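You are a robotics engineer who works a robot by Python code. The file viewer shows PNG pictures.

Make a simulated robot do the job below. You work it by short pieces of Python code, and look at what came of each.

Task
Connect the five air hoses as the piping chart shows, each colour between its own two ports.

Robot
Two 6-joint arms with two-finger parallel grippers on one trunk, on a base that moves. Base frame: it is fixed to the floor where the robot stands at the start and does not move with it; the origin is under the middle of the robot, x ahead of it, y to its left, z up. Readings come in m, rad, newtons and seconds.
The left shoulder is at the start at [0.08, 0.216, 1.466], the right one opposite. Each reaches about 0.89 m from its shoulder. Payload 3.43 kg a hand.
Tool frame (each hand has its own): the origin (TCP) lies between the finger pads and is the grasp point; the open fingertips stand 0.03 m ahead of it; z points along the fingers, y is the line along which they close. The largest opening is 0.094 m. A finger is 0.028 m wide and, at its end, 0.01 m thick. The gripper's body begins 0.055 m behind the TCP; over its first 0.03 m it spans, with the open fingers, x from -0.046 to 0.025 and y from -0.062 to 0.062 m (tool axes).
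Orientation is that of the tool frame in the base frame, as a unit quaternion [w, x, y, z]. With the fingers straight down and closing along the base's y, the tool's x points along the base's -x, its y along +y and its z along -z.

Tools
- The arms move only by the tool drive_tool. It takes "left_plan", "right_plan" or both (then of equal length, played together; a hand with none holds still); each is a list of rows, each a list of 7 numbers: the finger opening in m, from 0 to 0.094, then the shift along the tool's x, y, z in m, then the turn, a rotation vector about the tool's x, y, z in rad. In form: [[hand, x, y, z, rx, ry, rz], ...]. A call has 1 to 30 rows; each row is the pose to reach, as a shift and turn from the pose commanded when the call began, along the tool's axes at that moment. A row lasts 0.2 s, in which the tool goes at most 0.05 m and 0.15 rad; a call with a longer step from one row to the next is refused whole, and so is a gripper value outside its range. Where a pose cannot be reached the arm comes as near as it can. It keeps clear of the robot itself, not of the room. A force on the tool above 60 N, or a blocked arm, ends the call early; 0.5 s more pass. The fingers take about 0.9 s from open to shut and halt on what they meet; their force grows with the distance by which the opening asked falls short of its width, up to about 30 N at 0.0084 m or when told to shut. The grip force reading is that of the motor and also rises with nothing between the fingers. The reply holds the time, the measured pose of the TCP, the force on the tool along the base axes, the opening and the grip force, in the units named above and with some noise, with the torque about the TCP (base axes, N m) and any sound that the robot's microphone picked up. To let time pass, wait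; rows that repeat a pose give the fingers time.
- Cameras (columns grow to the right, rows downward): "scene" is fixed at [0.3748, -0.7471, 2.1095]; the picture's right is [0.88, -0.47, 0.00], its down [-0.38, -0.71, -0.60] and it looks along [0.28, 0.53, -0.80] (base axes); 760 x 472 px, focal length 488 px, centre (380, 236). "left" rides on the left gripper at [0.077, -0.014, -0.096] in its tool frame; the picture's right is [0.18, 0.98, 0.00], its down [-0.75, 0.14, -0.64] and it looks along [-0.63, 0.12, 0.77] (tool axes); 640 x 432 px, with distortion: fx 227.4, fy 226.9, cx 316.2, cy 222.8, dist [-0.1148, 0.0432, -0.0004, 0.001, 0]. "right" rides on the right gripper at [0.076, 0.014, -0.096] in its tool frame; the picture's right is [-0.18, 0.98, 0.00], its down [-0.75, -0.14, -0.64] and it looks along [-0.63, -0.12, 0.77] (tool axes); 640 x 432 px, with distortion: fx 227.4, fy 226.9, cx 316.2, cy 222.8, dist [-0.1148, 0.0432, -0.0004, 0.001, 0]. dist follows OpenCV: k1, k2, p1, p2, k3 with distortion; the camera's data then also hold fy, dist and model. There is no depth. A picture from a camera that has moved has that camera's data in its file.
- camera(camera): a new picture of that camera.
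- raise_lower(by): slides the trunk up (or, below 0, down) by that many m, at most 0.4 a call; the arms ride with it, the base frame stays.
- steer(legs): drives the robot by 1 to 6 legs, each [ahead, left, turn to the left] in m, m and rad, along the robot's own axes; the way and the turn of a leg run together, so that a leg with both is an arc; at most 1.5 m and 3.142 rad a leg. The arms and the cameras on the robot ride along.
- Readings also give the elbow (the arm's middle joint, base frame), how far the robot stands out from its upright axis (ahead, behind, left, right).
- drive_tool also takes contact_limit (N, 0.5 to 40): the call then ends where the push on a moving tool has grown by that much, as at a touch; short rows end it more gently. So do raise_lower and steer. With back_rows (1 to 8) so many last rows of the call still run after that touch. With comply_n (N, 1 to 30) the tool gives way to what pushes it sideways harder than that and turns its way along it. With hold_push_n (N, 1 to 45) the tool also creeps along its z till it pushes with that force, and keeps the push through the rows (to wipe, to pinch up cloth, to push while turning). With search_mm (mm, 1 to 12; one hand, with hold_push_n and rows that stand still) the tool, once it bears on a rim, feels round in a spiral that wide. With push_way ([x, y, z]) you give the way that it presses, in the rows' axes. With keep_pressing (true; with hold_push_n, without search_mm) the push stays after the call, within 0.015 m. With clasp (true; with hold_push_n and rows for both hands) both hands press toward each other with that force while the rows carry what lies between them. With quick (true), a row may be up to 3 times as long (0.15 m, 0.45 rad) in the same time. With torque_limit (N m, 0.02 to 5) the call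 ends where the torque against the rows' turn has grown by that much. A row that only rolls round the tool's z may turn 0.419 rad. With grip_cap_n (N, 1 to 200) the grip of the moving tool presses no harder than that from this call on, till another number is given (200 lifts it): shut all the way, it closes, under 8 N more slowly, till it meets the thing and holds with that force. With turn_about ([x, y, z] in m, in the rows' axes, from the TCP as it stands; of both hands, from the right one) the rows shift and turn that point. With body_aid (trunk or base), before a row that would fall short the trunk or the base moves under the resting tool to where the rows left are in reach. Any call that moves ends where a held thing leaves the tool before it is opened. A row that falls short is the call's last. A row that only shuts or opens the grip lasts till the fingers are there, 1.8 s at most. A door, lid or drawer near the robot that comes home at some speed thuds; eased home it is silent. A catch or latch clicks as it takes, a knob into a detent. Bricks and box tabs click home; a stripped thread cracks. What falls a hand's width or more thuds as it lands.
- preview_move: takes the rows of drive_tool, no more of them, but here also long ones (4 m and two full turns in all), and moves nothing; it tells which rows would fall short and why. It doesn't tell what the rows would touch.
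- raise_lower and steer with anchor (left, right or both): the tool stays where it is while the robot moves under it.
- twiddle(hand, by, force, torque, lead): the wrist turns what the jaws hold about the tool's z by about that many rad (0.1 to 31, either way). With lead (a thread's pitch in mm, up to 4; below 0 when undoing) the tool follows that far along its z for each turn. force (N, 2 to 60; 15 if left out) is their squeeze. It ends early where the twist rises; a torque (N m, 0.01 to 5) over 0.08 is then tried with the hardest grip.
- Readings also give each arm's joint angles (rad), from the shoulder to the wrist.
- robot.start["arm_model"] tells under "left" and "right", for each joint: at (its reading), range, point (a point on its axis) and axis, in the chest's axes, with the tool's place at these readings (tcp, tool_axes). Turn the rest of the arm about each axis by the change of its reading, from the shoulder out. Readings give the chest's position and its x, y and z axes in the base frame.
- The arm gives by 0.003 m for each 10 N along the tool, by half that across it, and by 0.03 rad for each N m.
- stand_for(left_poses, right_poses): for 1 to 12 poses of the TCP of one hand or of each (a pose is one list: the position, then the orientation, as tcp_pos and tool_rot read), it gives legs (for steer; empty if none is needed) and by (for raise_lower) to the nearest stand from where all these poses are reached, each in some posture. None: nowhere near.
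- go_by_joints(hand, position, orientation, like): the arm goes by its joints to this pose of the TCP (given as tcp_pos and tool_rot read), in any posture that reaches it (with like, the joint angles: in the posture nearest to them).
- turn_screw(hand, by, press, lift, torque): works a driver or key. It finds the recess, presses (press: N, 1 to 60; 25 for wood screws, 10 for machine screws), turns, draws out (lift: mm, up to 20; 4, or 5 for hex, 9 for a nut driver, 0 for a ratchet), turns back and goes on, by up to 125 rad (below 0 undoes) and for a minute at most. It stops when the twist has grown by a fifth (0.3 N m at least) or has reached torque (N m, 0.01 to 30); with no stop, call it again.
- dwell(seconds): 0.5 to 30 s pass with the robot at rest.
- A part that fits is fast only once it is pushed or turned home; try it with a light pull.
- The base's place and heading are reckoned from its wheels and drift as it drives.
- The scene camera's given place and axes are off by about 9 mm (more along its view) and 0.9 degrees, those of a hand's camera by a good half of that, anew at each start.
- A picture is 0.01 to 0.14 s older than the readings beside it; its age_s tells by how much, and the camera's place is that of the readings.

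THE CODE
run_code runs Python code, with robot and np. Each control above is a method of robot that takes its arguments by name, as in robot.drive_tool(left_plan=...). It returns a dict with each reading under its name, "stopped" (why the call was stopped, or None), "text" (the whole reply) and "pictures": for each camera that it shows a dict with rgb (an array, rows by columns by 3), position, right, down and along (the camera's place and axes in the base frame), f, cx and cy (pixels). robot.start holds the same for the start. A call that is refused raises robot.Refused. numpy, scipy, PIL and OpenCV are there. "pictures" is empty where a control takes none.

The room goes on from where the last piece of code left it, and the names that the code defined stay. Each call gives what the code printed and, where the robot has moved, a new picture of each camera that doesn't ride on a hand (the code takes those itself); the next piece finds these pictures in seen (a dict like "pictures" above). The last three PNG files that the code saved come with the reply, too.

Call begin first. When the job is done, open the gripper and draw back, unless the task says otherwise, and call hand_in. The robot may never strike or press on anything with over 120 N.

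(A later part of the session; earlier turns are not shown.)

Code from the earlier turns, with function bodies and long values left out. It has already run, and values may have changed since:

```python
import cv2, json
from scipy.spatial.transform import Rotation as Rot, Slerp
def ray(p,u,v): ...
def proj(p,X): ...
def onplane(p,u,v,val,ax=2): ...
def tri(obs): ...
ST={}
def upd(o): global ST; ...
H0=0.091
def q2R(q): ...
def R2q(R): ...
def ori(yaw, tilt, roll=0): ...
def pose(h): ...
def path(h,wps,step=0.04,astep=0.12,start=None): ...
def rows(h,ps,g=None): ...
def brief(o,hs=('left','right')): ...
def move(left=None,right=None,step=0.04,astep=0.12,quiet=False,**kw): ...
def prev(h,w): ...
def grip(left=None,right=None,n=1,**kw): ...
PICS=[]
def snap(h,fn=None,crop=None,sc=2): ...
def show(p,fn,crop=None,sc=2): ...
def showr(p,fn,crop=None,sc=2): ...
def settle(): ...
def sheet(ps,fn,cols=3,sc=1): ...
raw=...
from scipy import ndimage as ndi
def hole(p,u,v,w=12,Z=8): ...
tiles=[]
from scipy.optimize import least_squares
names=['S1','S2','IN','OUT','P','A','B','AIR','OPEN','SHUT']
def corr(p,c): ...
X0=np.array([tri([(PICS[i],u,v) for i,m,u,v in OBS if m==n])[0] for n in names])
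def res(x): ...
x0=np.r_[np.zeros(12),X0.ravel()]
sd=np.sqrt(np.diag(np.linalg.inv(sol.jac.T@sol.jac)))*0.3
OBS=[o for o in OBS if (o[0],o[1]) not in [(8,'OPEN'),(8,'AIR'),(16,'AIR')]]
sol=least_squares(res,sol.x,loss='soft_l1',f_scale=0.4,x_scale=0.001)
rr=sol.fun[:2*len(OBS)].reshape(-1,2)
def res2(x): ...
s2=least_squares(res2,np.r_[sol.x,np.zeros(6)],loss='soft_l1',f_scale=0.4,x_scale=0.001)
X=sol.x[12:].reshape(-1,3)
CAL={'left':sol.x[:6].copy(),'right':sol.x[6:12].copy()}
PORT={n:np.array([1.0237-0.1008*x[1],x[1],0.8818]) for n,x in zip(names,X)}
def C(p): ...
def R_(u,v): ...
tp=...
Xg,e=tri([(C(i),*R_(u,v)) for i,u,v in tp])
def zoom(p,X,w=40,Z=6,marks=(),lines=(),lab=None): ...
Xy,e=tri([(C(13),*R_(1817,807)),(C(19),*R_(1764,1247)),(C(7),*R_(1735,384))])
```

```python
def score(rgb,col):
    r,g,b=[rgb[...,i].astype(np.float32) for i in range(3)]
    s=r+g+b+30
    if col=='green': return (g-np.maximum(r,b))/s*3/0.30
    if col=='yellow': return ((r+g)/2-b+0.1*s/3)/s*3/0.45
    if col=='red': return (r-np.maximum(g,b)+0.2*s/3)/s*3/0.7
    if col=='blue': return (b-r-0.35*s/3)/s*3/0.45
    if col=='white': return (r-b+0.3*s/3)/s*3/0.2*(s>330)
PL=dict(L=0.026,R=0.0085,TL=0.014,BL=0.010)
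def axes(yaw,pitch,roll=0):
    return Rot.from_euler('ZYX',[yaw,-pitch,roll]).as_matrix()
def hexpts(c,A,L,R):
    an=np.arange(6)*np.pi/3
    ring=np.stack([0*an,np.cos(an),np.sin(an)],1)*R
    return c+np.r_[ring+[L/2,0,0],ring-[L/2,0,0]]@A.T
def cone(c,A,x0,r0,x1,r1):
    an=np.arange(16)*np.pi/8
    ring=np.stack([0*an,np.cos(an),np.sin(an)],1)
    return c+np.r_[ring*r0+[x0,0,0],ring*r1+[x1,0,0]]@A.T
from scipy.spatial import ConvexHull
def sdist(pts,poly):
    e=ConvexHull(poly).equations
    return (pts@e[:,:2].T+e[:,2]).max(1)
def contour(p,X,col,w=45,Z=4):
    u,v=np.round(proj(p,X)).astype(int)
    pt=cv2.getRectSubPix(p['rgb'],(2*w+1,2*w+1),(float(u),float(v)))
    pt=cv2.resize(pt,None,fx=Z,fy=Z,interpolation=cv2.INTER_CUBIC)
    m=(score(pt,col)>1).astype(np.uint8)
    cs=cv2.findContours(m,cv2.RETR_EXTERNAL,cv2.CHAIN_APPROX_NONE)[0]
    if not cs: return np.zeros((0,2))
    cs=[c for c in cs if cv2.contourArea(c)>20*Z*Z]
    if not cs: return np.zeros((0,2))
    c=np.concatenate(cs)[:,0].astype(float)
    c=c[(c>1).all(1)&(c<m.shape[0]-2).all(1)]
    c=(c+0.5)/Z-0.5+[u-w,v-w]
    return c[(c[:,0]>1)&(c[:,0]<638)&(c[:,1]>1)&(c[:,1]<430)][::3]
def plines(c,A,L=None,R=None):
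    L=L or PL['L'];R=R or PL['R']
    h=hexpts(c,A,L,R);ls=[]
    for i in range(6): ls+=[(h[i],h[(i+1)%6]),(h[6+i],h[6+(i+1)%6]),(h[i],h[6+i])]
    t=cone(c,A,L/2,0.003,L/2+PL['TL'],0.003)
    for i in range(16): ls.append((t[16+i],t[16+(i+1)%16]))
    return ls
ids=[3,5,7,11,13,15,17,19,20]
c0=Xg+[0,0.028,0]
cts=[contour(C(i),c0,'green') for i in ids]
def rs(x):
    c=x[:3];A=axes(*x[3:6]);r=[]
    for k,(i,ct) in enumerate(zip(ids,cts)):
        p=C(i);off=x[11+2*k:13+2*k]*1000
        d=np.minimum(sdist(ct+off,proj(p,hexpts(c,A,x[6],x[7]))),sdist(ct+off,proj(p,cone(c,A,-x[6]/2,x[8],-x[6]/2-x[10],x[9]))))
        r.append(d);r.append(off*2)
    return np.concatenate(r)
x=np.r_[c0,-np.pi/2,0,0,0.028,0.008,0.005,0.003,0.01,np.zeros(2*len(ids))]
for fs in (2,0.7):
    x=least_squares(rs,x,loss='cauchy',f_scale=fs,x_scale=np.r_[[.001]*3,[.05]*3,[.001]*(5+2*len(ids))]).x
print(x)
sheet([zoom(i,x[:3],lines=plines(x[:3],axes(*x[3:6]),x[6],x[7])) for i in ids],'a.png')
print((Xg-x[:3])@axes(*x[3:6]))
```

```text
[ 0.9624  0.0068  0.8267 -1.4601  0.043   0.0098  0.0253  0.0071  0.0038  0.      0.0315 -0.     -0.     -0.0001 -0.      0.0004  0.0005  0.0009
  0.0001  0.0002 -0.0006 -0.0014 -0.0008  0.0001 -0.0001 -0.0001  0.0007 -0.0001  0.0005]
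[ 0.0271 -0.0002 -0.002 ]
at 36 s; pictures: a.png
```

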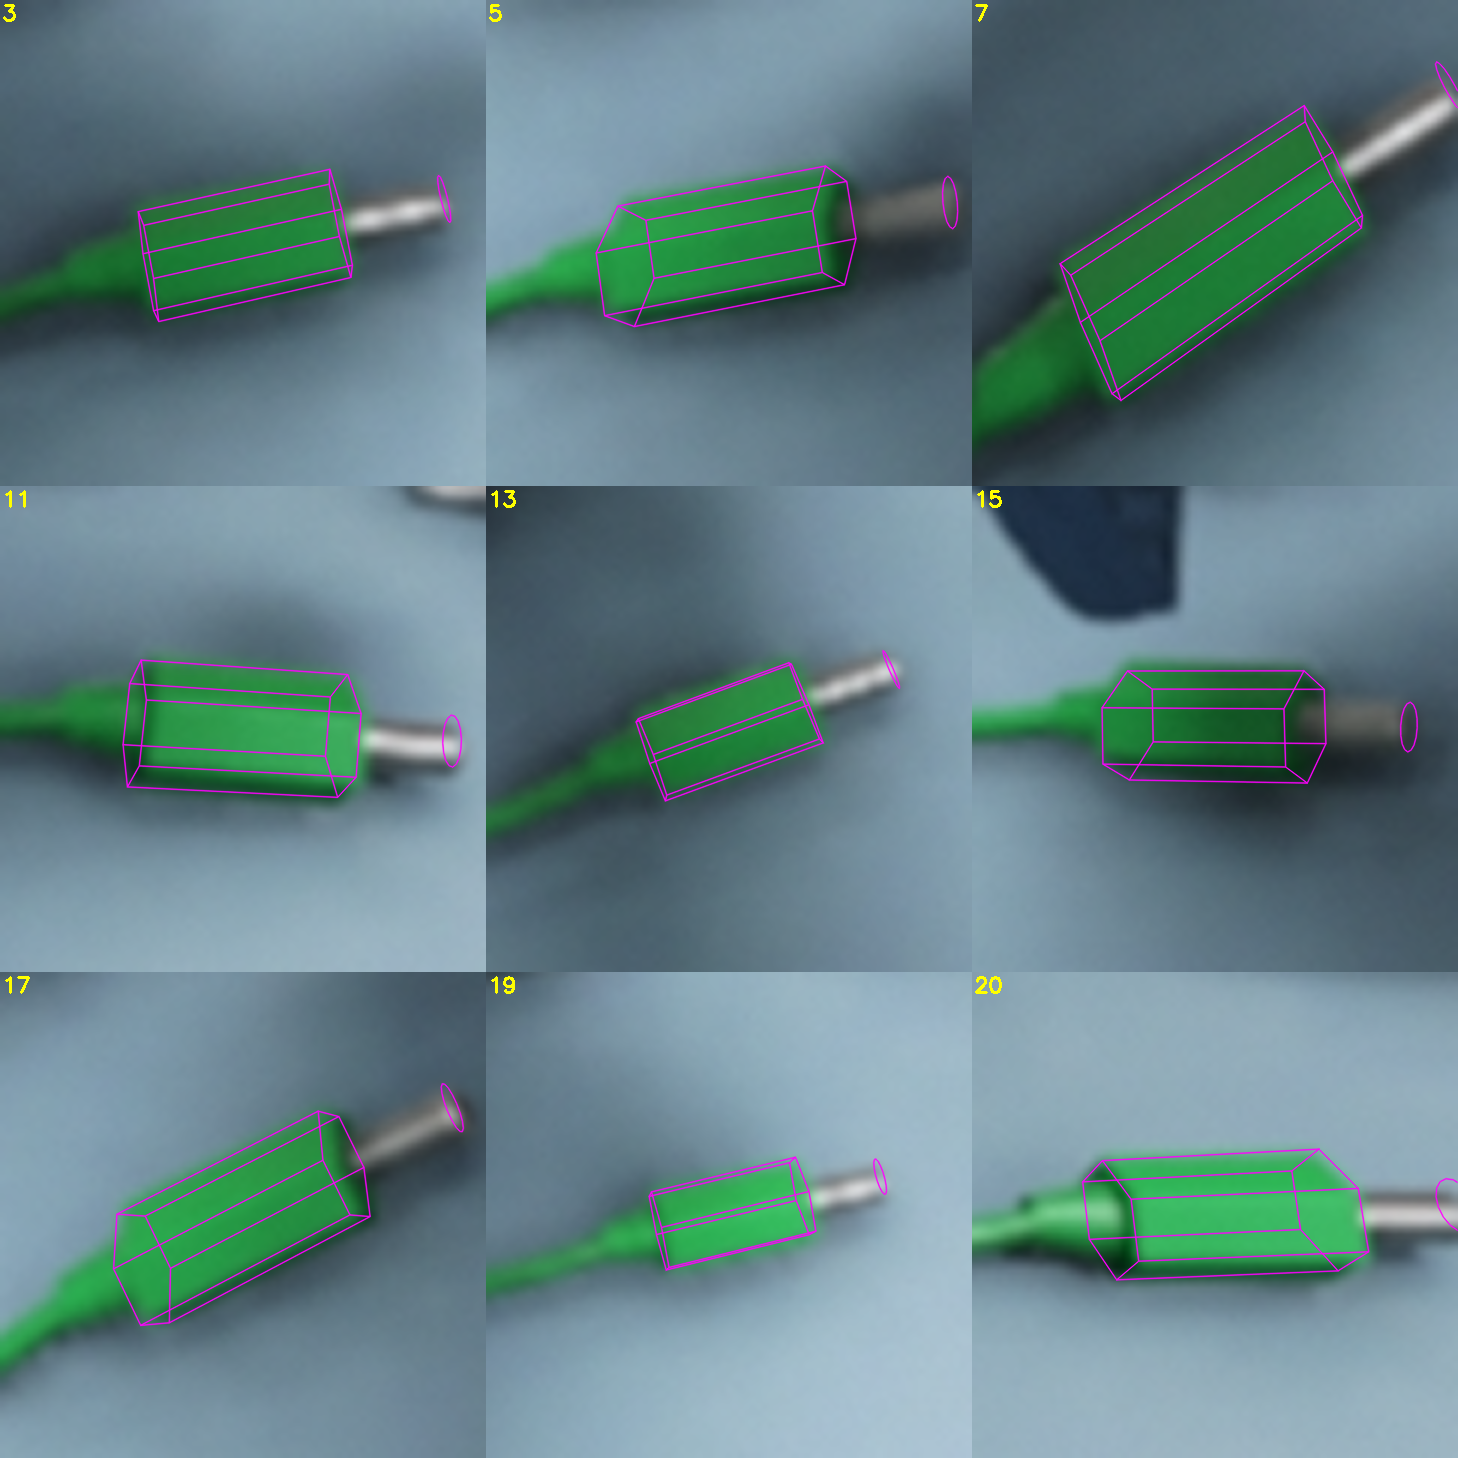

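```python
PL=dict(L=0.026,R=0.0074,TL=0.014,BL=0.010)
TILT=10
move(right=([0.88,0.05,0.96],ori(H0,20)),quiet=True)
o=upd(robot.raise_lower(by=0.05))
grip(left=0.04,right=0.035)
move(right=([0.83,-0.13,0.90],ori(-1.45,TILT)),quiet=True)
move(right=([0.83,-0.13,0.862],ori(-1.45,TILT)))
o=move(right=([0.83,-0.13,0.842],ori(-1.45,TILT)),step=0.0015,contact_limit=4)
o=settle();print(o['text'])
a=snap('right');showr(a,'r.png')
```

```text
l p [0.8489 0.4499 1.0193] F [0.8, -0.1, 0.6] gap 0.0394 gf 0.1
r p [0.8803 0.0484 1.0099] F [0.2, 0.9, -0.3] gap 0.0346 gf 0.0
  | left joints allow a turn about the tool's z of: [2.793, -2.967] | right joints allow a turn about the tool's z of: [2.793, -3.142]
r p [ 0.8313 -0.132   0.8633] F [0.7, 0.1, 0.5] gap 0.0346 gf 0.1
  | right joints allow a turn about the tool's z of: [1.571, -4.363]
r p [ 0.8298 -0.1291  0.8514] F [-0.4, -0.2, 1.0] gap 0.0346 gf 0.1
STOPPED stopped in row 11 (right hand): the force on the tool changed by as much as was asked; the commanded pose now lies on the row's line, as far along as the tool got
  | right joints allow a turn about the tool's z of: [1.571, -4.363] | stopped in row 11 (right hand): the force on the tool changed by as much as was asked; the commanded pose now lies on the row's line, as far along as the tool got
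  off right 0.0094 0.006
clock: 47.4
left_tcp_pos: [0.8492, 0.4502, 1.0213]
left_tool_rot: [0.173, -0.048, 0.984, 0.01]
left_ft_force: [0.2, 0.1, -0.3]
left_mean force: [0.03, -0.25, -0.32]
left_ft_torque: [0.02, -0.03, 0.02]
left_finger_gap: 0.0394
left_grip_force: 0.0
left_joint angles: [0.136, 0.274, 0.0, 1.93, 0.04, -1.861, -0.11]
left_elbow: [0.5104, 0.3836, 1.0553]
right_tcp_pos: [0.8298, -0.1291, 0.8514]
right_tool_rot: [0.066, 0.658, 0.747, -0.058]
right_ft_force: [-0.4, -0.3, 0.6]
right_mean force: [-0.5, -0.04, 0.87]
right_ft_torque: [0.03, 0.02, 0.01]
right_finger_gap: 0.0346
right_grip_force: 0.5
right_joint angles: [0.126, 0.148, 0.0, 1.58, -0.175, -1.696, 1.382]
right_elbow: [0.506, -0.0827, 1.0385]
trunk travel left (down, up): [-0.726, 0.114]
robot x, y, heading: [0.3159, 0.1276, 0.091]
stands out: [0.581, 0.367, 0.351, 0.353]
chest position: [0.3176, 0.1296, 1.3949]
chest axes: [[0.9961, 0.0885, -0.0001], [-0.0885, 0.9961, 0.0], [0.0001, 0.0001, 1.0]]
pic 22 right
at 47 s; pictures: scene, r.png
```

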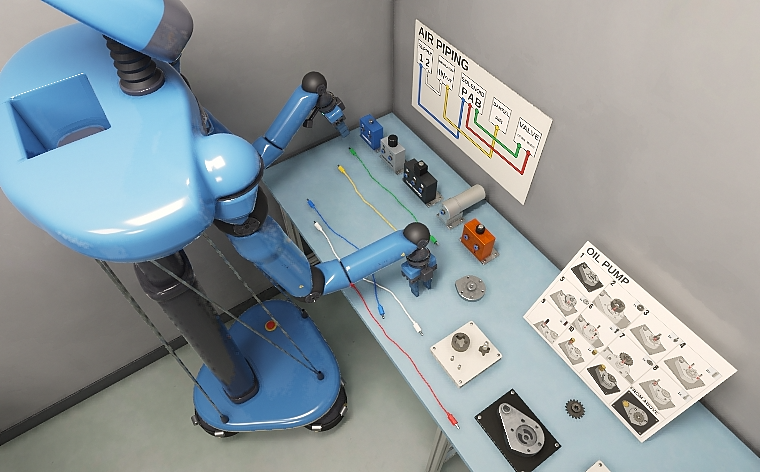

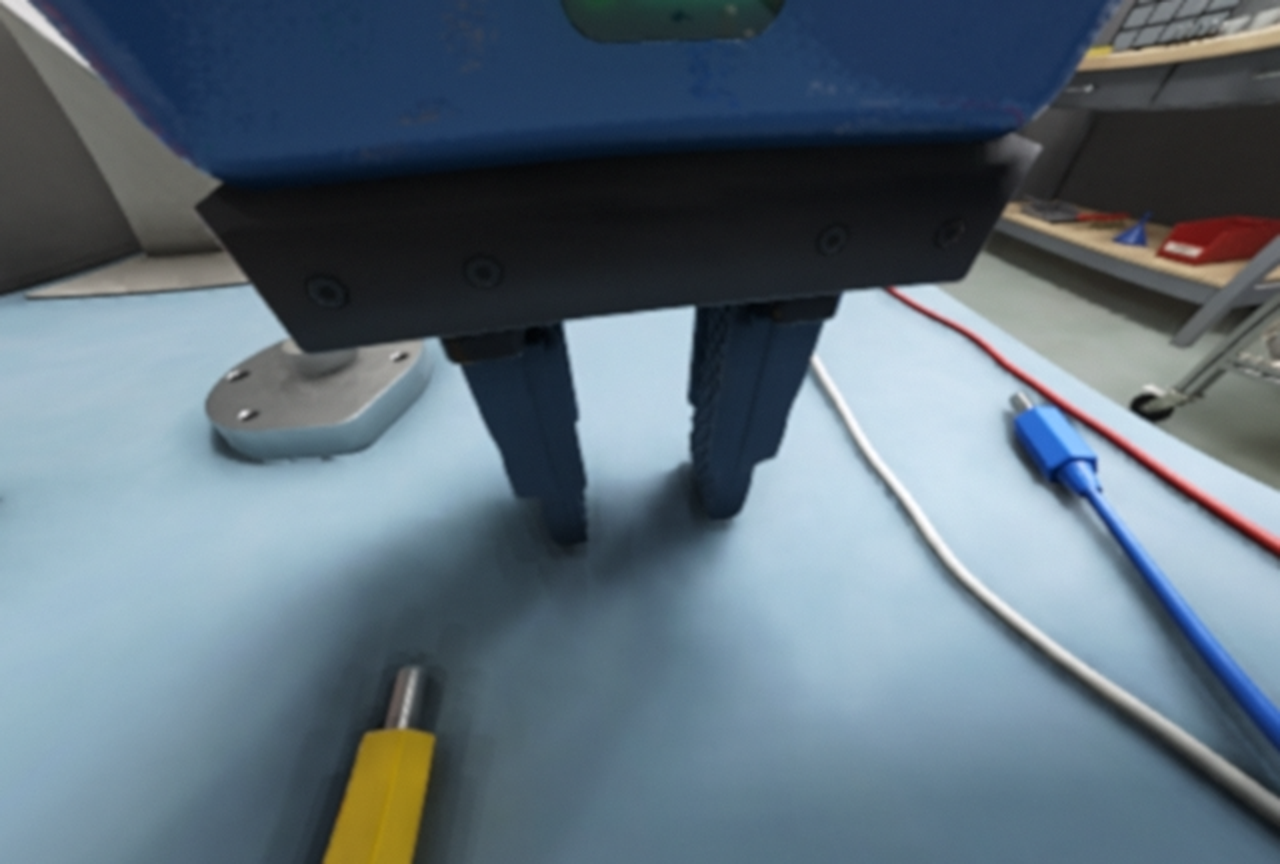

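```python
ZP=0.8265; ZG=0.853; SOFF=0.009
def dirv(y): return np.array([np.cos(y),np.sin(y),0])
def fitplug(ids,col,c0,yaw0,free=False,fn='a.png',pitch0=0,roll0=0,w=50,Z=5):
    ps=[C(i) for i in ids]; c0=np.array(c0,float)
    x=np.r_[c0,yaw0,pitch0,roll0]
    L,R=PL['L'],PL['R']
    for fs in (6,2,0.7):
        cts=[contour(p,x[:3],col,w=w) for p in ps]
        def rs(x):
            c=x[:3];A=axes(*x[3:6]);r=[]
            for p,ct in zip(ps,cts):
                if len(ct)==0: continue
                d=np.minimum(sdist(ct,proj(p,hexpts(c,A,L,R))),sdist(ct,proj(p,cone(c,A,-L/2,0.0043,-L/2-0.010,0.003))))
                r.append(d)
            return np.concatenate(r)
        act=[0,1,2,3,4,5] if free else [0,1,3,5]
        def f(y):
            z=x.copy();z[act]=y;return rs(z)
        so=least_squares(f,x[act],loss='cauchy',f_scale=fs,x_scale=np.array([.001]*3+[.05]*3)[act]);x[act]=so.x
    print('plug',col,x,'inl',int((abs(so.fun)<1).sum()),'/',len(so.fun))
    if fn: sheet([zoom(i,x[:3],w=w,Z=Z,lines=plines(x[:3],axes(*x[3:6]))) for i in ids],fn,cols=min(3,len(ids)))
    return x
def gpose(x,dz=0,tilt=None):
    return (np.array([x[0],x[1],ZG+dz])-SOFF*dirv(x[3]),ori(x[3],TILT if tilt is None else tilt))
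def fine(h,p,R,n=3,tol=0.0005,**kw):
    for i in range(n):
        q,Q=pose(h)
        if np.linalg.norm(q-p)<tol and np.linalg.norm(Rot.from_matrix(Q.T@R).as_rotvec())<0.006: break
        ps=path(h,[(p,R)],0.01,0.05)
        o=upd(robot.drive_tool(**{h+'_plan':rows(h,ps+ps[-1:])},**kw))
        if o['stopped']: print(o['stopped']);break
    q,Q=pose(h);print('fine',h,q,'err',(q-p)*1000,Rot.from_matrix(Q@R.T).as_rotvec(),'F',ST[h+'_ft_force'])
move(right=([0.83,-0.13,0.90],None),quiet=True)
y2=fitplug([13,19],'yellow',[0.883,-0.058,ZP],-1.45,fn=None)
move(right=gpose(y2,0.035),quiet=True);settle()
a=snap('right');showr(a,'r.png')
y2=fitplug([a['id']],'yellow',y2[:3],y2[3])
```

```text
plug yellow [ 0.883  -0.0563  0.8265 -1.4787  0.     -0.0873] inl 233 / 456
pic 23 right
plug yellow [ 0.8798 -0.0555  0.8265 -1.4878  0.      0.206 ] inl 135 / 204
at 50 s; pictures: scene, r.png, a.png
```

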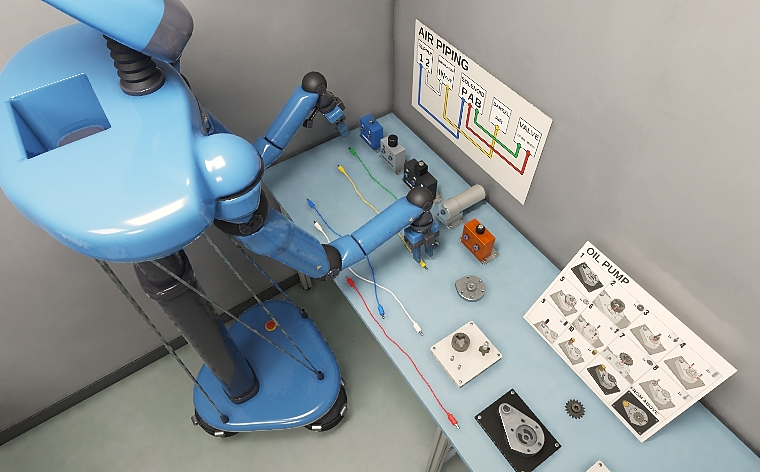

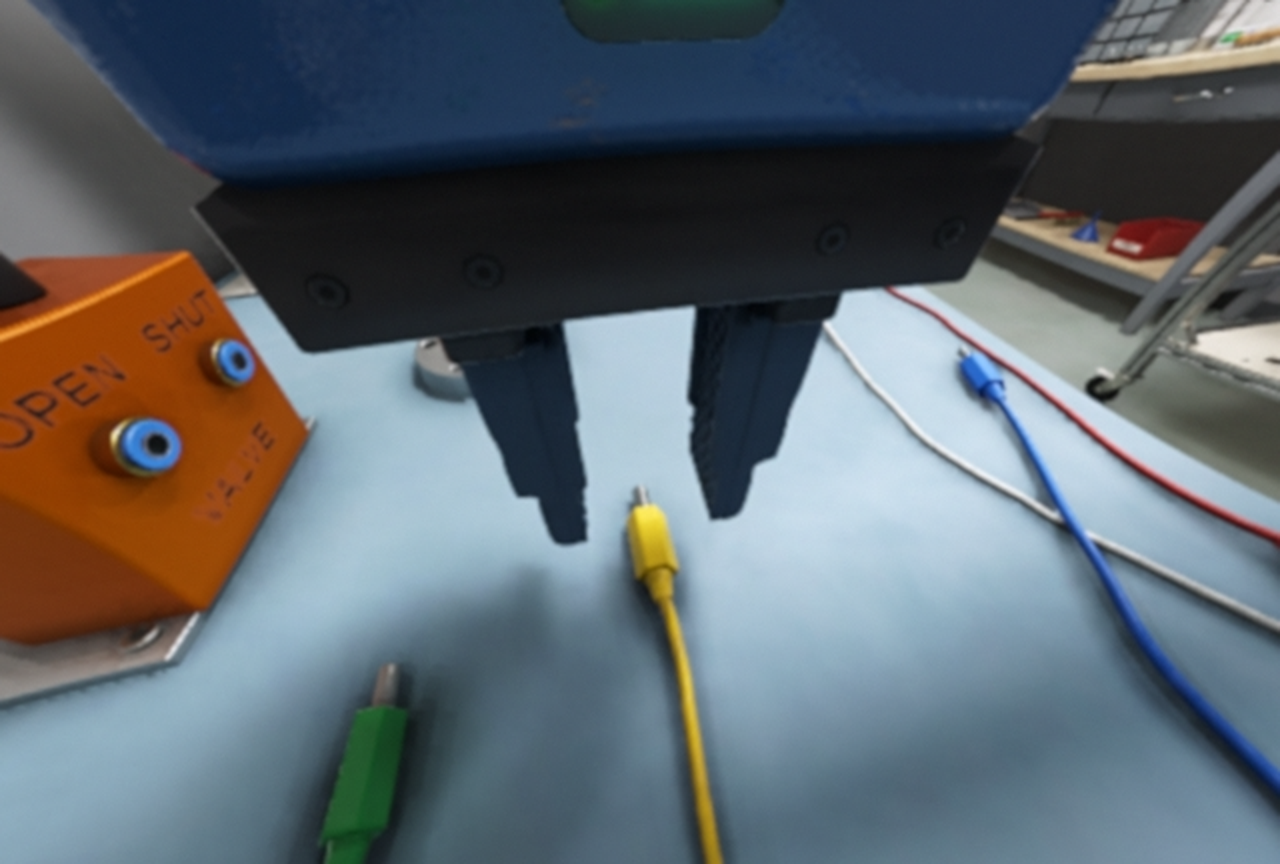

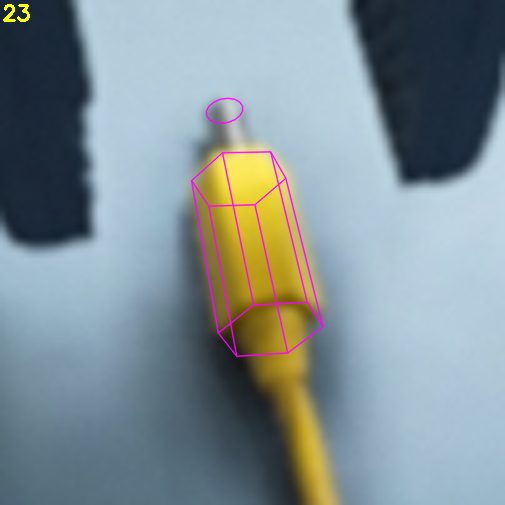

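```python
def flines(p,gap):
    t,R=p['tcp'];ls=[]
    for s in (-1,1):
        f=lambda x,z,e=0:t+R@np.array([x,s*(gap/2+e),z])
        ls+=[(f(.014,.03),f(-.014,.03)),(f(.014,.03),f(.014,-.02)),(f(-.014,.03),f(-.014,-.02)),(f(.014,.03),f(.014,.03,.01))]
    return ls
lp=snap('left')
sheet([zoom(23,PICS[23]['tcp'][0]+PICS[23]['tcp'][1]@[0,0,0.02],w=70,Z=5,lines=flines(PICS[23],0.0346)),zoom(lp['id'],lp['tcp'][0]+lp['tcp'][1]@[0,0,0.02],w=70,Z=5,lines=flines(lp,0.0394)),zoom(23,PORT['OPEN'],w=70,Z=5,marks=[PORT['OPEN'],PORT['SHUT']])],'a.png')
sheet([zoom(i,PICS[i]['tcp'][0]+PICS[i]['tcp'][1]@[0,0,0.02],w=110,Z=4,lines=flines(PICS[i],0.0938)) for i in (5,4)],'b.png',cols=2)
```

```text
pic 24 left
at 50 s; pictures: b.png
```

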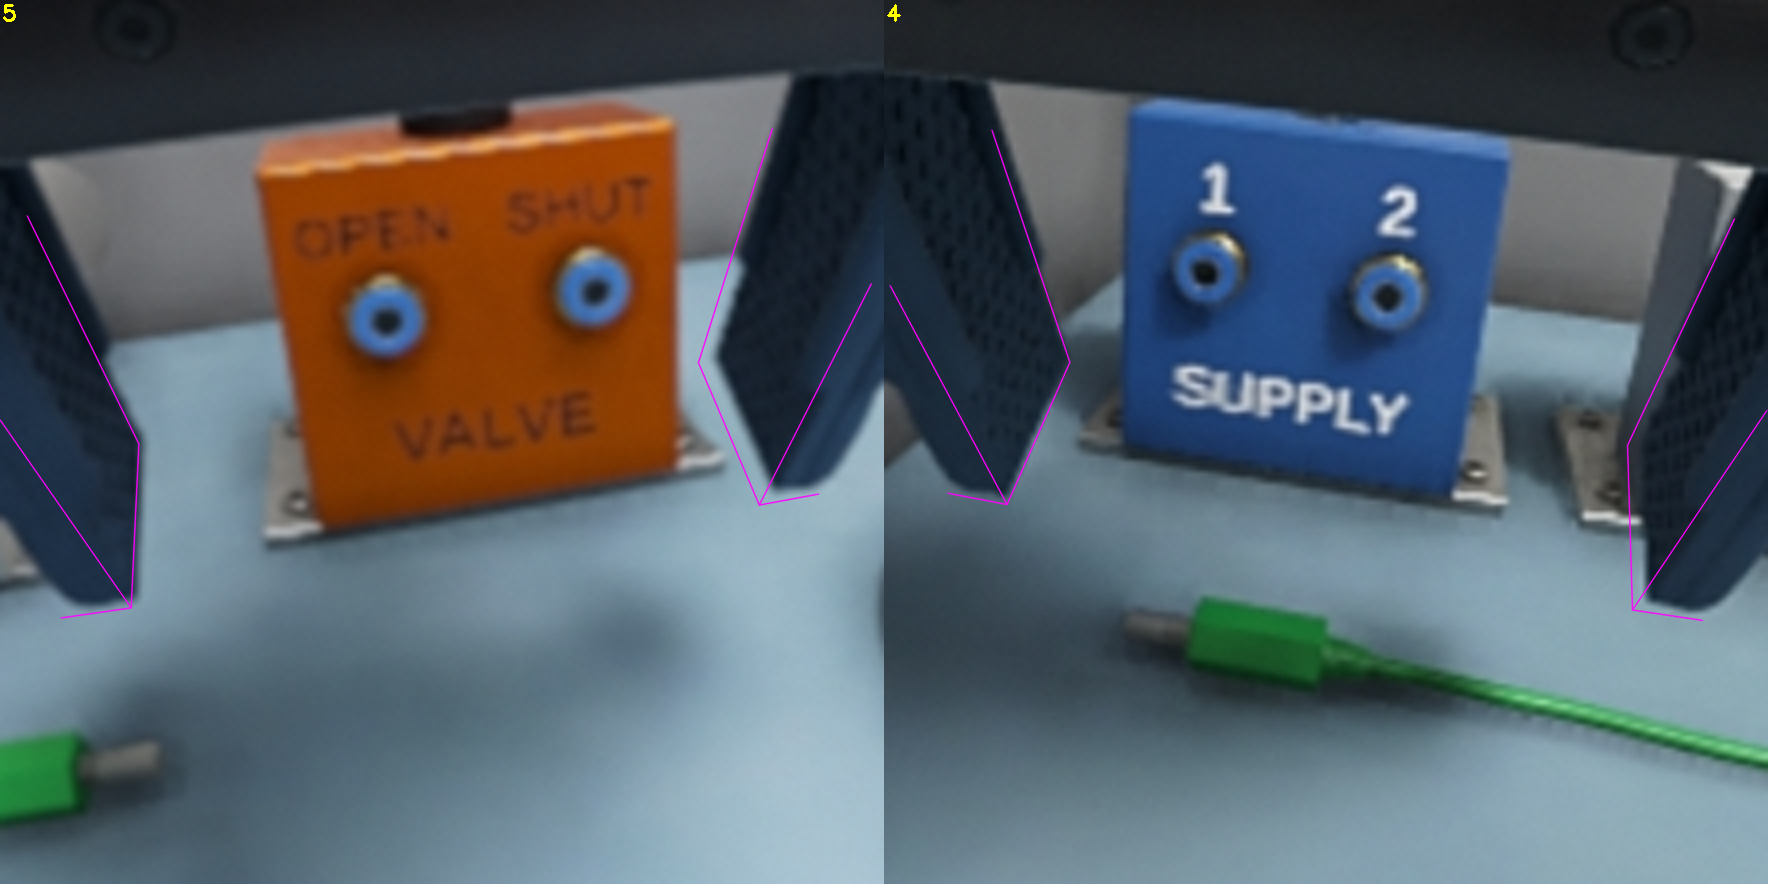

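View /workdir/runs/start0/a.png

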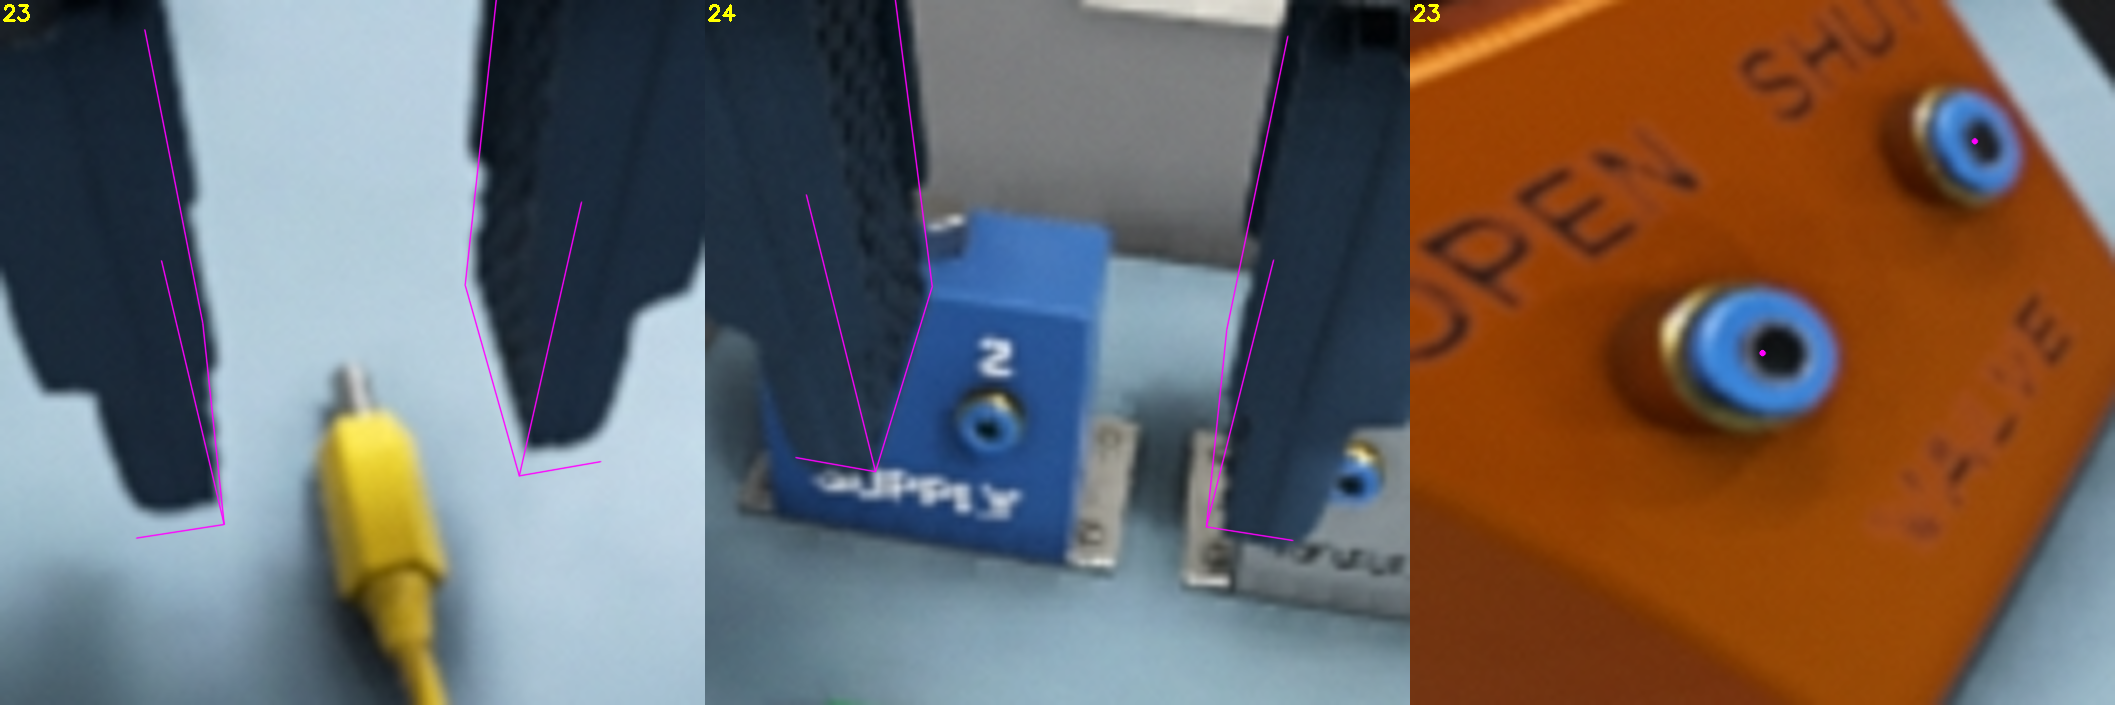

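```python
def unzoom(i,X,w,Z,x,y):
    u,v=np.round(proj(C(i),X)); N=(2*w+1)*Z
    return u-w+((N-1-x)+0.5)/Z-0.5, v-w+((N-1-y)+0.5)/Z-0.5
FO=[]
for i,w,Z,gap,pts in [(5,110,4,.0938,[(131,598,1,1),(140,445,-1,1),(716,355,-1,-1),(772,487,1,-1)]),(4,110,4,.0938,[(1007-884,497,1,1),(1069-884,358,-1,1),(1643-884,443,-1,-1),(1648-884,603,1,-1)]),
   (23,70,5,.0346,[(220,503,1,1),(477,280,-1,-1),(527,448,1,-1)]),(24,70,5,.0394,[(930-705,285,-1,1),(878-705,468,1,1),(1225-705,530,1,-1)])]:
    t,R=PICS[i]['tcp']
    for x,y,sx,sy in pts: FO.append((i,gap,sx,sy,*unzoom(i,t+R@[0,0,0.02],w,Z,x,y)))
new=[23]
for Lp,Rp in [(([0.88,0.42,0.89],ori(1.3,10)),([0.91,-0.05,0.89],ori(-1.0,15))),(([0.88,0.47,0.90],ori(0.9,15)),([0.91,0.02,0.89],ori(-1.4,20))),(([0.89,0.45,0.90],ori(-0.7,15)),([0.93,-0.02,0.89],ori(0.9,15))),(([0.91,0.42,0.905],ori(0.1,10)),([0.96,-0.06,0.905],ori(0.1,10)))]:
    move(left=Lp,right=Rp,quiet=True);settle();new+=[snap('left')['id'],snap('right')['id']]
tiles=[];cand=[]
for i in new:
    p=C(i)
    for n in names:
        u,v=proj(p,PORT[n]); d=PORT[n]-p['position']
        if 15<u<625 and 15<v<265 and d@p['along']>0.5*np.linalg.norm(d) and np.linalg.norm(d)<0.26:
            uu,vv,pt,cc,m=hole(PICS[i],u,v)
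            uu,vv,pt,cc,m=hole(PICS[i],uu,vv)
            cand.append((i,n,uu,vv))
            t=np.clip(pt,0,255).astype(np.uint8).copy()
            cv2.drawContours(t,cv2.findContours(m.astype(np.uint8),cv2.RETR_EXTERNAL,cv2.CHAIN_APPROX_NONE)[0],-1,(255,0,0),1)
            t=t[::-1,::-1].copy();cv2.putText(t,f'{i}{n}',(2,20),0,0.7,(255,255,0),2);tiles.append(t[::-1,::-1])
sheet(tiles,'c.png',cols=9,sc=0.7)
```

```text
off left 0.0032 0.005
pic 25 left
pic 26 right
  off right 0.0031 0.011
pic 27 left
pic 28 right
pic 29 left
pic 30 right
pic 31 left
pic 32 right
at 63 s; pictures: scene, c.png
```

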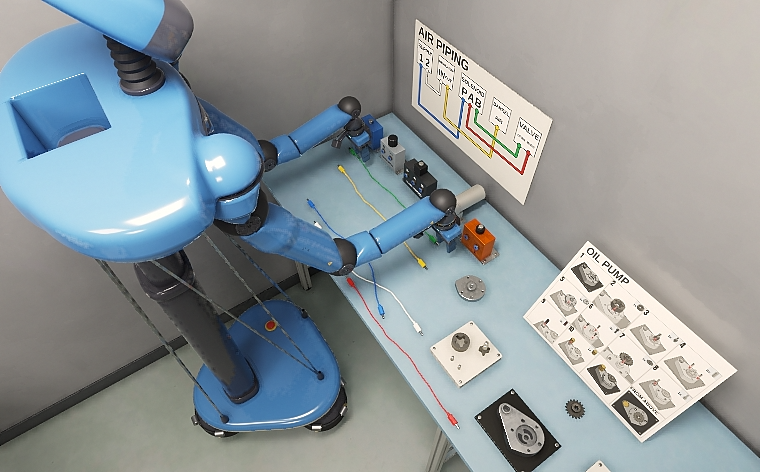

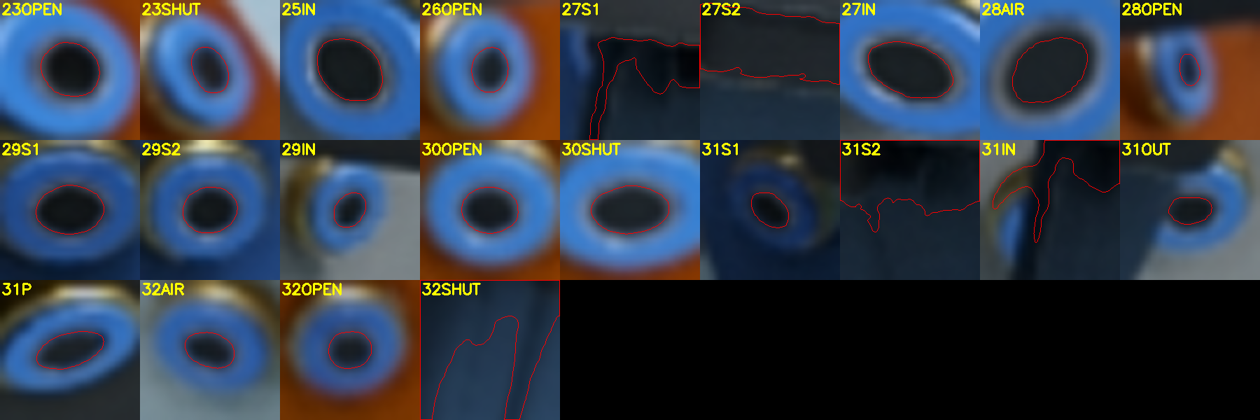

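```python
bad=[(27,'S1'),(27,'S2'),(31,'S2'),(31,'IN'),(32,'SHUT')]
OBS+= [c for c in cand if (c[0],c[1]) not in bad]
def res3(x,wf=1.0):
    r=list(res(x[:42]));Cc={'left':x[:6],'right':x[6:12]}
    for i,gap,sx,sy,u,v in FO:
        p=PICS[i];t,R=p['tcp']
        r+=list(wf*(proj(corr(p,Cc[p['hand']]),t+R@[sx*(0.014+x[42]),sy*(gap/2+x[43]),0.03+x[44]])-[u,v]))
    return np.r_[r,x[42:45]/0.001*0.3]
for wf in (0,1.5):
    s3=least_squares(res3,np.r_[sol.x,0,0,0],loss='soft_l1',f_scale=0.6,x_scale=0.001,args=(wf,))
    print('rms',np.sqrt(np.mean(s3.fun**2)),np.median(abs(s3.fun)));print(s3.x[:6],s3.x[6:12],s3.x[42:]);print(s3.x[12:42].reshape(-1,3))
rr=s3.fun[:2*len(OBS)].reshape(-1,2)
for i in sorted(set(o[0] for o in OBS)): print(i,PICS[i]['hand'],np.round(np.mean([r for o,r in zip(OBS,rr) if o[0]==i],0),1))
print(s3.fun[2*len(OBS)+12:-3].reshape(-1,2)/1.5)
```

```text
rms 0.6081024458065855 0.2644077247057339
[ 0.0022  0.0005  0.0067 -0.0123  0.0035  0.0028] [-0.0027  0.0013  0.0057 -0.009   0.0061 -0.0039] [0. 0. 0.]
[[ 0.9695  0.5392  0.8816]
 [ 0.973   0.4952  0.8817]
 [ 0.9828  0.3992  0.8815]
 [ 0.9881  0.3561  0.8813]
 [ 0.9977  0.2554  0.8813]
 [ 1.0022  0.2133  0.8812]
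 [ 1.006   0.1718  0.8817]
 [ 1.0185  0.0542  0.8813]
 [ 1.0298 -0.0668  0.8815]
 [ 1.0334 -0.1138  0.8817]]
rms 0.79067241747815 0.39160787373450034
[ 0.0033  0.0011  0.0069 -0.0108  0.0023  0.0033] [-0.0021  0.001   0.0056 -0.0095  0.0055 -0.0035] [-0.0007  0.0009 -0.0007]
[[ 0.9696  0.5397  0.882 ]
 [ 0.9734  0.4959  0.8817]
 [ 0.9832  0.4     0.8815]
 [ 0.9884  0.3569  0.8813]
 [ 0.9978  0.256   0.8813]
 [ 1.0023  0.2139  0.8812]
 [ 1.0061  0.1723  0.8818]
 [ 1.0185  0.0547  0.8812]
 [ 1.0298 -0.0664  0.8815]
 [ 1.0336 -0.1137  0.8815]]
2 left [-0.3  0.1]
3 right [-1.2  0.1]
4 left [-0.   0.5]
5 right [ 0.6 -0.6]
6 left [-0.8 -0.1]
7 right [-0.8  0.9]
8 left [-0.2 -0.7]
9 right [-0.6 -0.2]
10 left [-0.1 -0.5]
11 right [1.3 0.8]
12 left [-0.1  0.5]
13 right [-0.  -0.4]
14 left [-0.4  0.2]
15 right [ 0.1 -0.9]
16 left [ 0.9 -0.2]
17 right [ 0.3 -0.7]
18 left [ 0.7 -0.1]
19 right [0.5 0.9]
20 right [0.  0.6]
21 right [ 0.2 -0.2]
23 right [ 0.2 -0.2]
25 left [-3.3 -0.2]
26 right [ 0.9 -0.5]
27 left [0.8 1.6]
28 right [-0.8  0.5]
29 left [ 0.1 -1. ]
30 right [-1.7  0.4]
31 left [-0.5 -0.1]
32 right [-0.  -0.7]
[[ 0.1737  0.7154]
 [ 0.6413  1.399 ]
 [ 1.7221 -0.1332]
 [ 0.7983 -0.6915]
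 [-0.0226  0.0914]
 [ 0.3984 -0.7125]
 [ 0.4037 -0.6318]
 [-0.0481 -0.0695]
 [-0.6803 -1.0064]
 [-0.4119  0.7092]
 [-1.2018 -1.718 ]
 [-0.2052  0.0536]
 [ 0.2609  1.2829]
 [ 0.0729  2.2365]]
at 63 s; pictures: none, as the robot has not moved
```

```python
CAL={'left':s3.x[:6].copy(),'right':s3.x[6:12].copy()}
X=s3.x[12:42].reshape(-1,3);pf=np.polyfit(X[:,1],X[:,0],1);print(pf)
PORT={n:np.array([np.polyval(pf,x[1]),x[1],0.8815]) for n,x in zip(names,X)}
HP=float(np.arctan(-pf[0]))
def hover(h,col,x,dz=0.035,fn='a.png'):
    move(**{h:gpose(x,dz)},quiet=True);settle()
    a=snap(h);showr(a,h[0]+'.png',sc=1.5)
    return fitplug([a['id']],col,x[:3],x[3],fn=fn)
def take(h,x,dz=0):
    move(**{h:gpose(x,0.012+dz)},quiet=True,step=0.015)
    fine(h,*gpose(x,0.006+dz),n=2)
    move(**{h:gpose(x,dz)},quiet=True,step=0.003,contact_limit=6)
    fine(h,*gpose(x,dz),n=1,contact_limit=6)
    o=grip(**{h:0.0}); return o
move(left=([0.84,0.42,0.95],ori(H0,15)),right=([0.90,-0.05,0.92],ori(0,10)),quiet=True)
y2=hover('right','yellow',y2)
take('right',y2)
a=snap('right');showr(a,'r.png',crop=(220,100,420,300),sc=4)
```

```text
[-0.0992  1.0232]
pic 33 right
plug yellow [ 0.8797 -0.0539  0.8265 -1.4867  0.      0.2244] inl 133 / 204
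fine right [ 0.8795 -0.0448  0.8578] err [ 0.5532  0.1682 -1.2   ] [ 0.0031  0.0002 -0.0018] F [-0.6, 0.3, 0.2]
fine right [ 0.8774 -0.0437  0.8535] err [-1.5468  1.2682  0.5   ] [ 0.0006 -0.0083 -0.0011] F [0.6, 0.8, -0.5]
r p [ 0.8808 -0.0438  0.857 ] F [0.3, -0.7, 3.1] gap 0.0125 gf 29.9
  | right joints allow a turn about the tool's z of: [1.396, -4.538]
pic 34 right
at 71 s; pictures: scene, a.png, r.png
```

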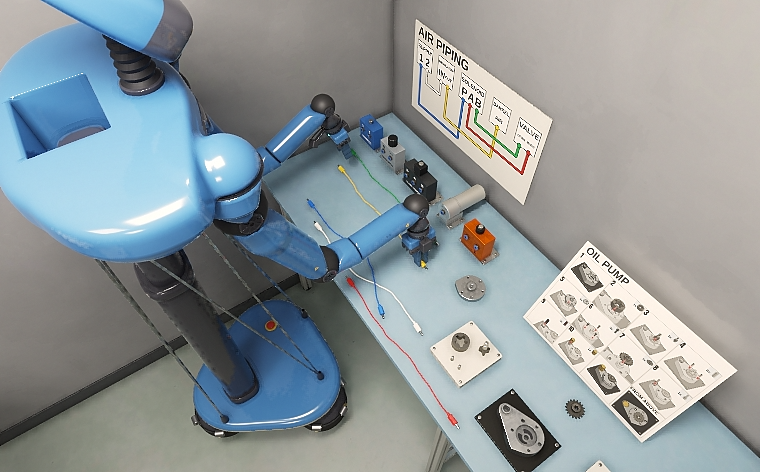

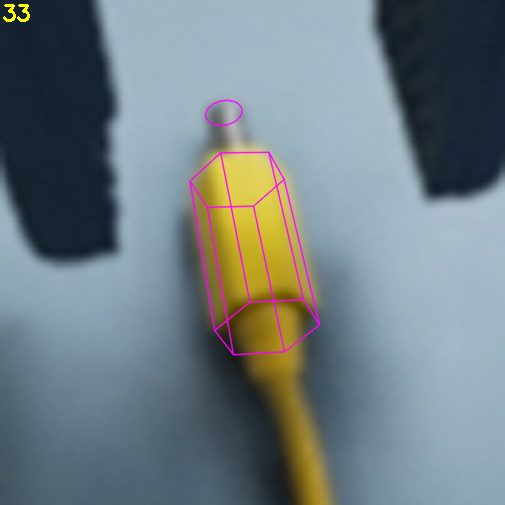

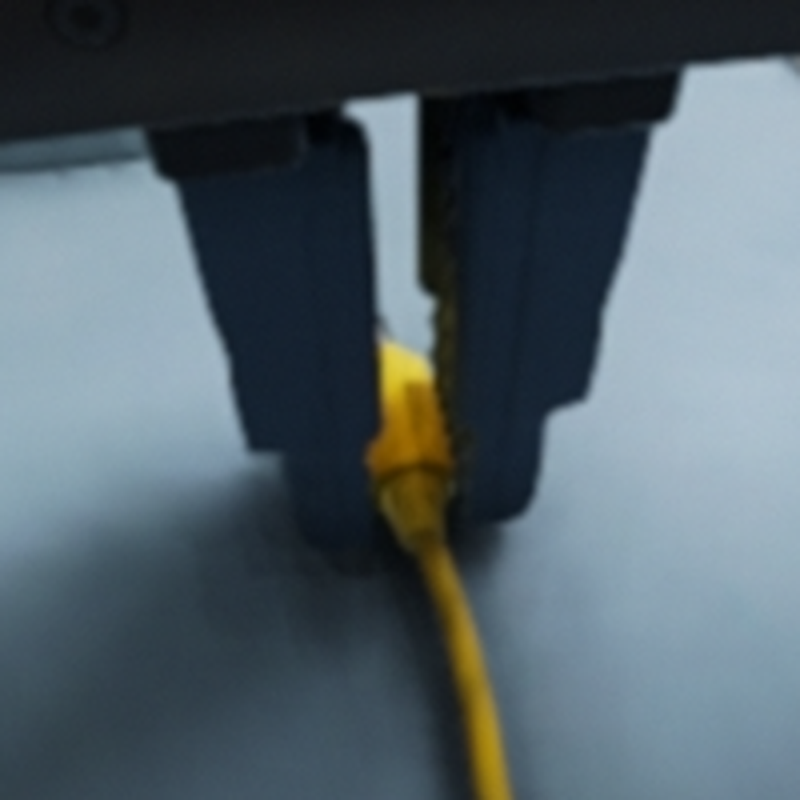

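```python
o=settle();print(o['right_tcp_pos'],o['right_tool_rot'],o['right_mean force'],o['right_ft_torque'],o['chest position'])
p,R=pose('right')
move(right=(p+[0,0,0.02],None),step=0.01)
o=settle();print(o['right_tcp_pos'],o['right_tool_rot'],o['right_mean force'],o['right_ft_torque'],o['chest position'])
move(right=([0.80,-0.05,0.89],ori(-1.5,TILT)),step=0.02)
# left camera to look at it from the side
tgt=pose('right')[0]
prev('left',([0.88,0.10,0.92],ori(-1.9,30)))
```

```text
[0.8808, -0.0437, 0.857] [0.069, 0.675, 0.733, -0.055] [0.31, -0.15, 4.17] [-0.02, -0.05, 0.03] [0.317, 0.1281, 1.3938]
r p [ 0.8789 -0.0445  0.8728] F [-0.6, 0.8, 0.8] gap 0.012 gf 30.1
  | right joints allow a turn about the tool's z of: [1.396, -4.538]
  off right 0.0047 0.005
[0.8789, -0.0445, 0.8726] [0.068, 0.675, 0.732, -0.058] [0.22, 0.17, -0.46] [-0.04, -0.02, 0.0] [0.3174, 0.128, 1.3938]
r p [ 0.8    -0.0512  0.8922] F [0.1, -0.6, 0.3] gap 0.012 gf 29.5
  | right joints allow a turn about the tool's z of: [1.396, -4.538]
every row is in reach
at 75 s; pictures: scene
```

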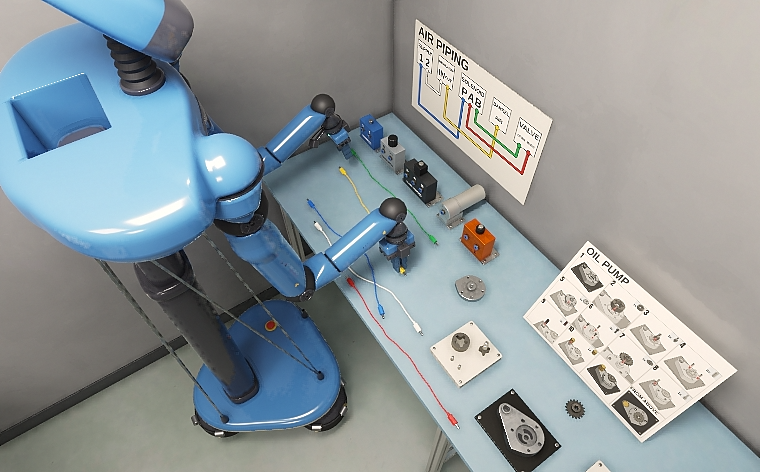

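```python
a=snap('right');showr(a,'r.png',crop=(220,100,420,300),sc=4)
move(right=([0.80,-0.05,0.865],ori(-1.5,TILT)),step=0.015)
move(right=([0.80,-0.05,0.853],ori(-1.5,TILT)),step=0.002,contact_limit=3)
grip(right=0.035)
move(right=([0.80,-0.05,0.92],ori(-1.5,TILT)),step=0.025)
g2=fitplug([3,5,11,17,19,23,26,28],'green',[0.9624,0.0068,ZP],-1.46,fn='a.png')
```

```text
pic 35 right
r p [ 0.7994 -0.0491  0.8636] F [0.3, 0.0, 1.2] gap 0.012 gf 29.7
  | right joints allow a turn about the tool's z of: [1.222, -4.538]
r p [ 0.8008 -0.0496  0.8575] F [0.7, -0.4, 0.7] gap 0.012 gf 30.0
STOPPED stopped in row 6 (right hand): the force on the tool changed by as much as was asked; the commanded pose now lies on the row's line, as far along as the tool got
  | right joints allow a turn about the tool's z of: [1.222, -4.538] | stopped in row 6 (right hand): the force on the tool changed by as much as was asked; the commanded pose now lies on the row's line, as far along as the tool got
  off right 0.0046 0.003
r p [ 0.7991 -0.0499  0.8567] F [0.2, -0.3, 0.3] gap 0.0349 gf 0.0
  | right joints allow a turn about the tool's z of: [1.222, -4.538]
r p [ 0.8009 -0.0485  0.9199] F [-0.7, -0.7, -0.8] gap 0.0349 gf 0.1
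  | right joints allow a turn about the tool's z of: [1.396, -4.538]
plug green [ 0.961   0.008   0.8265 -1.4752  0.      0.082 ] inl 987 / 1684
at 79 s; pictures: scene, r.png, a.png
```

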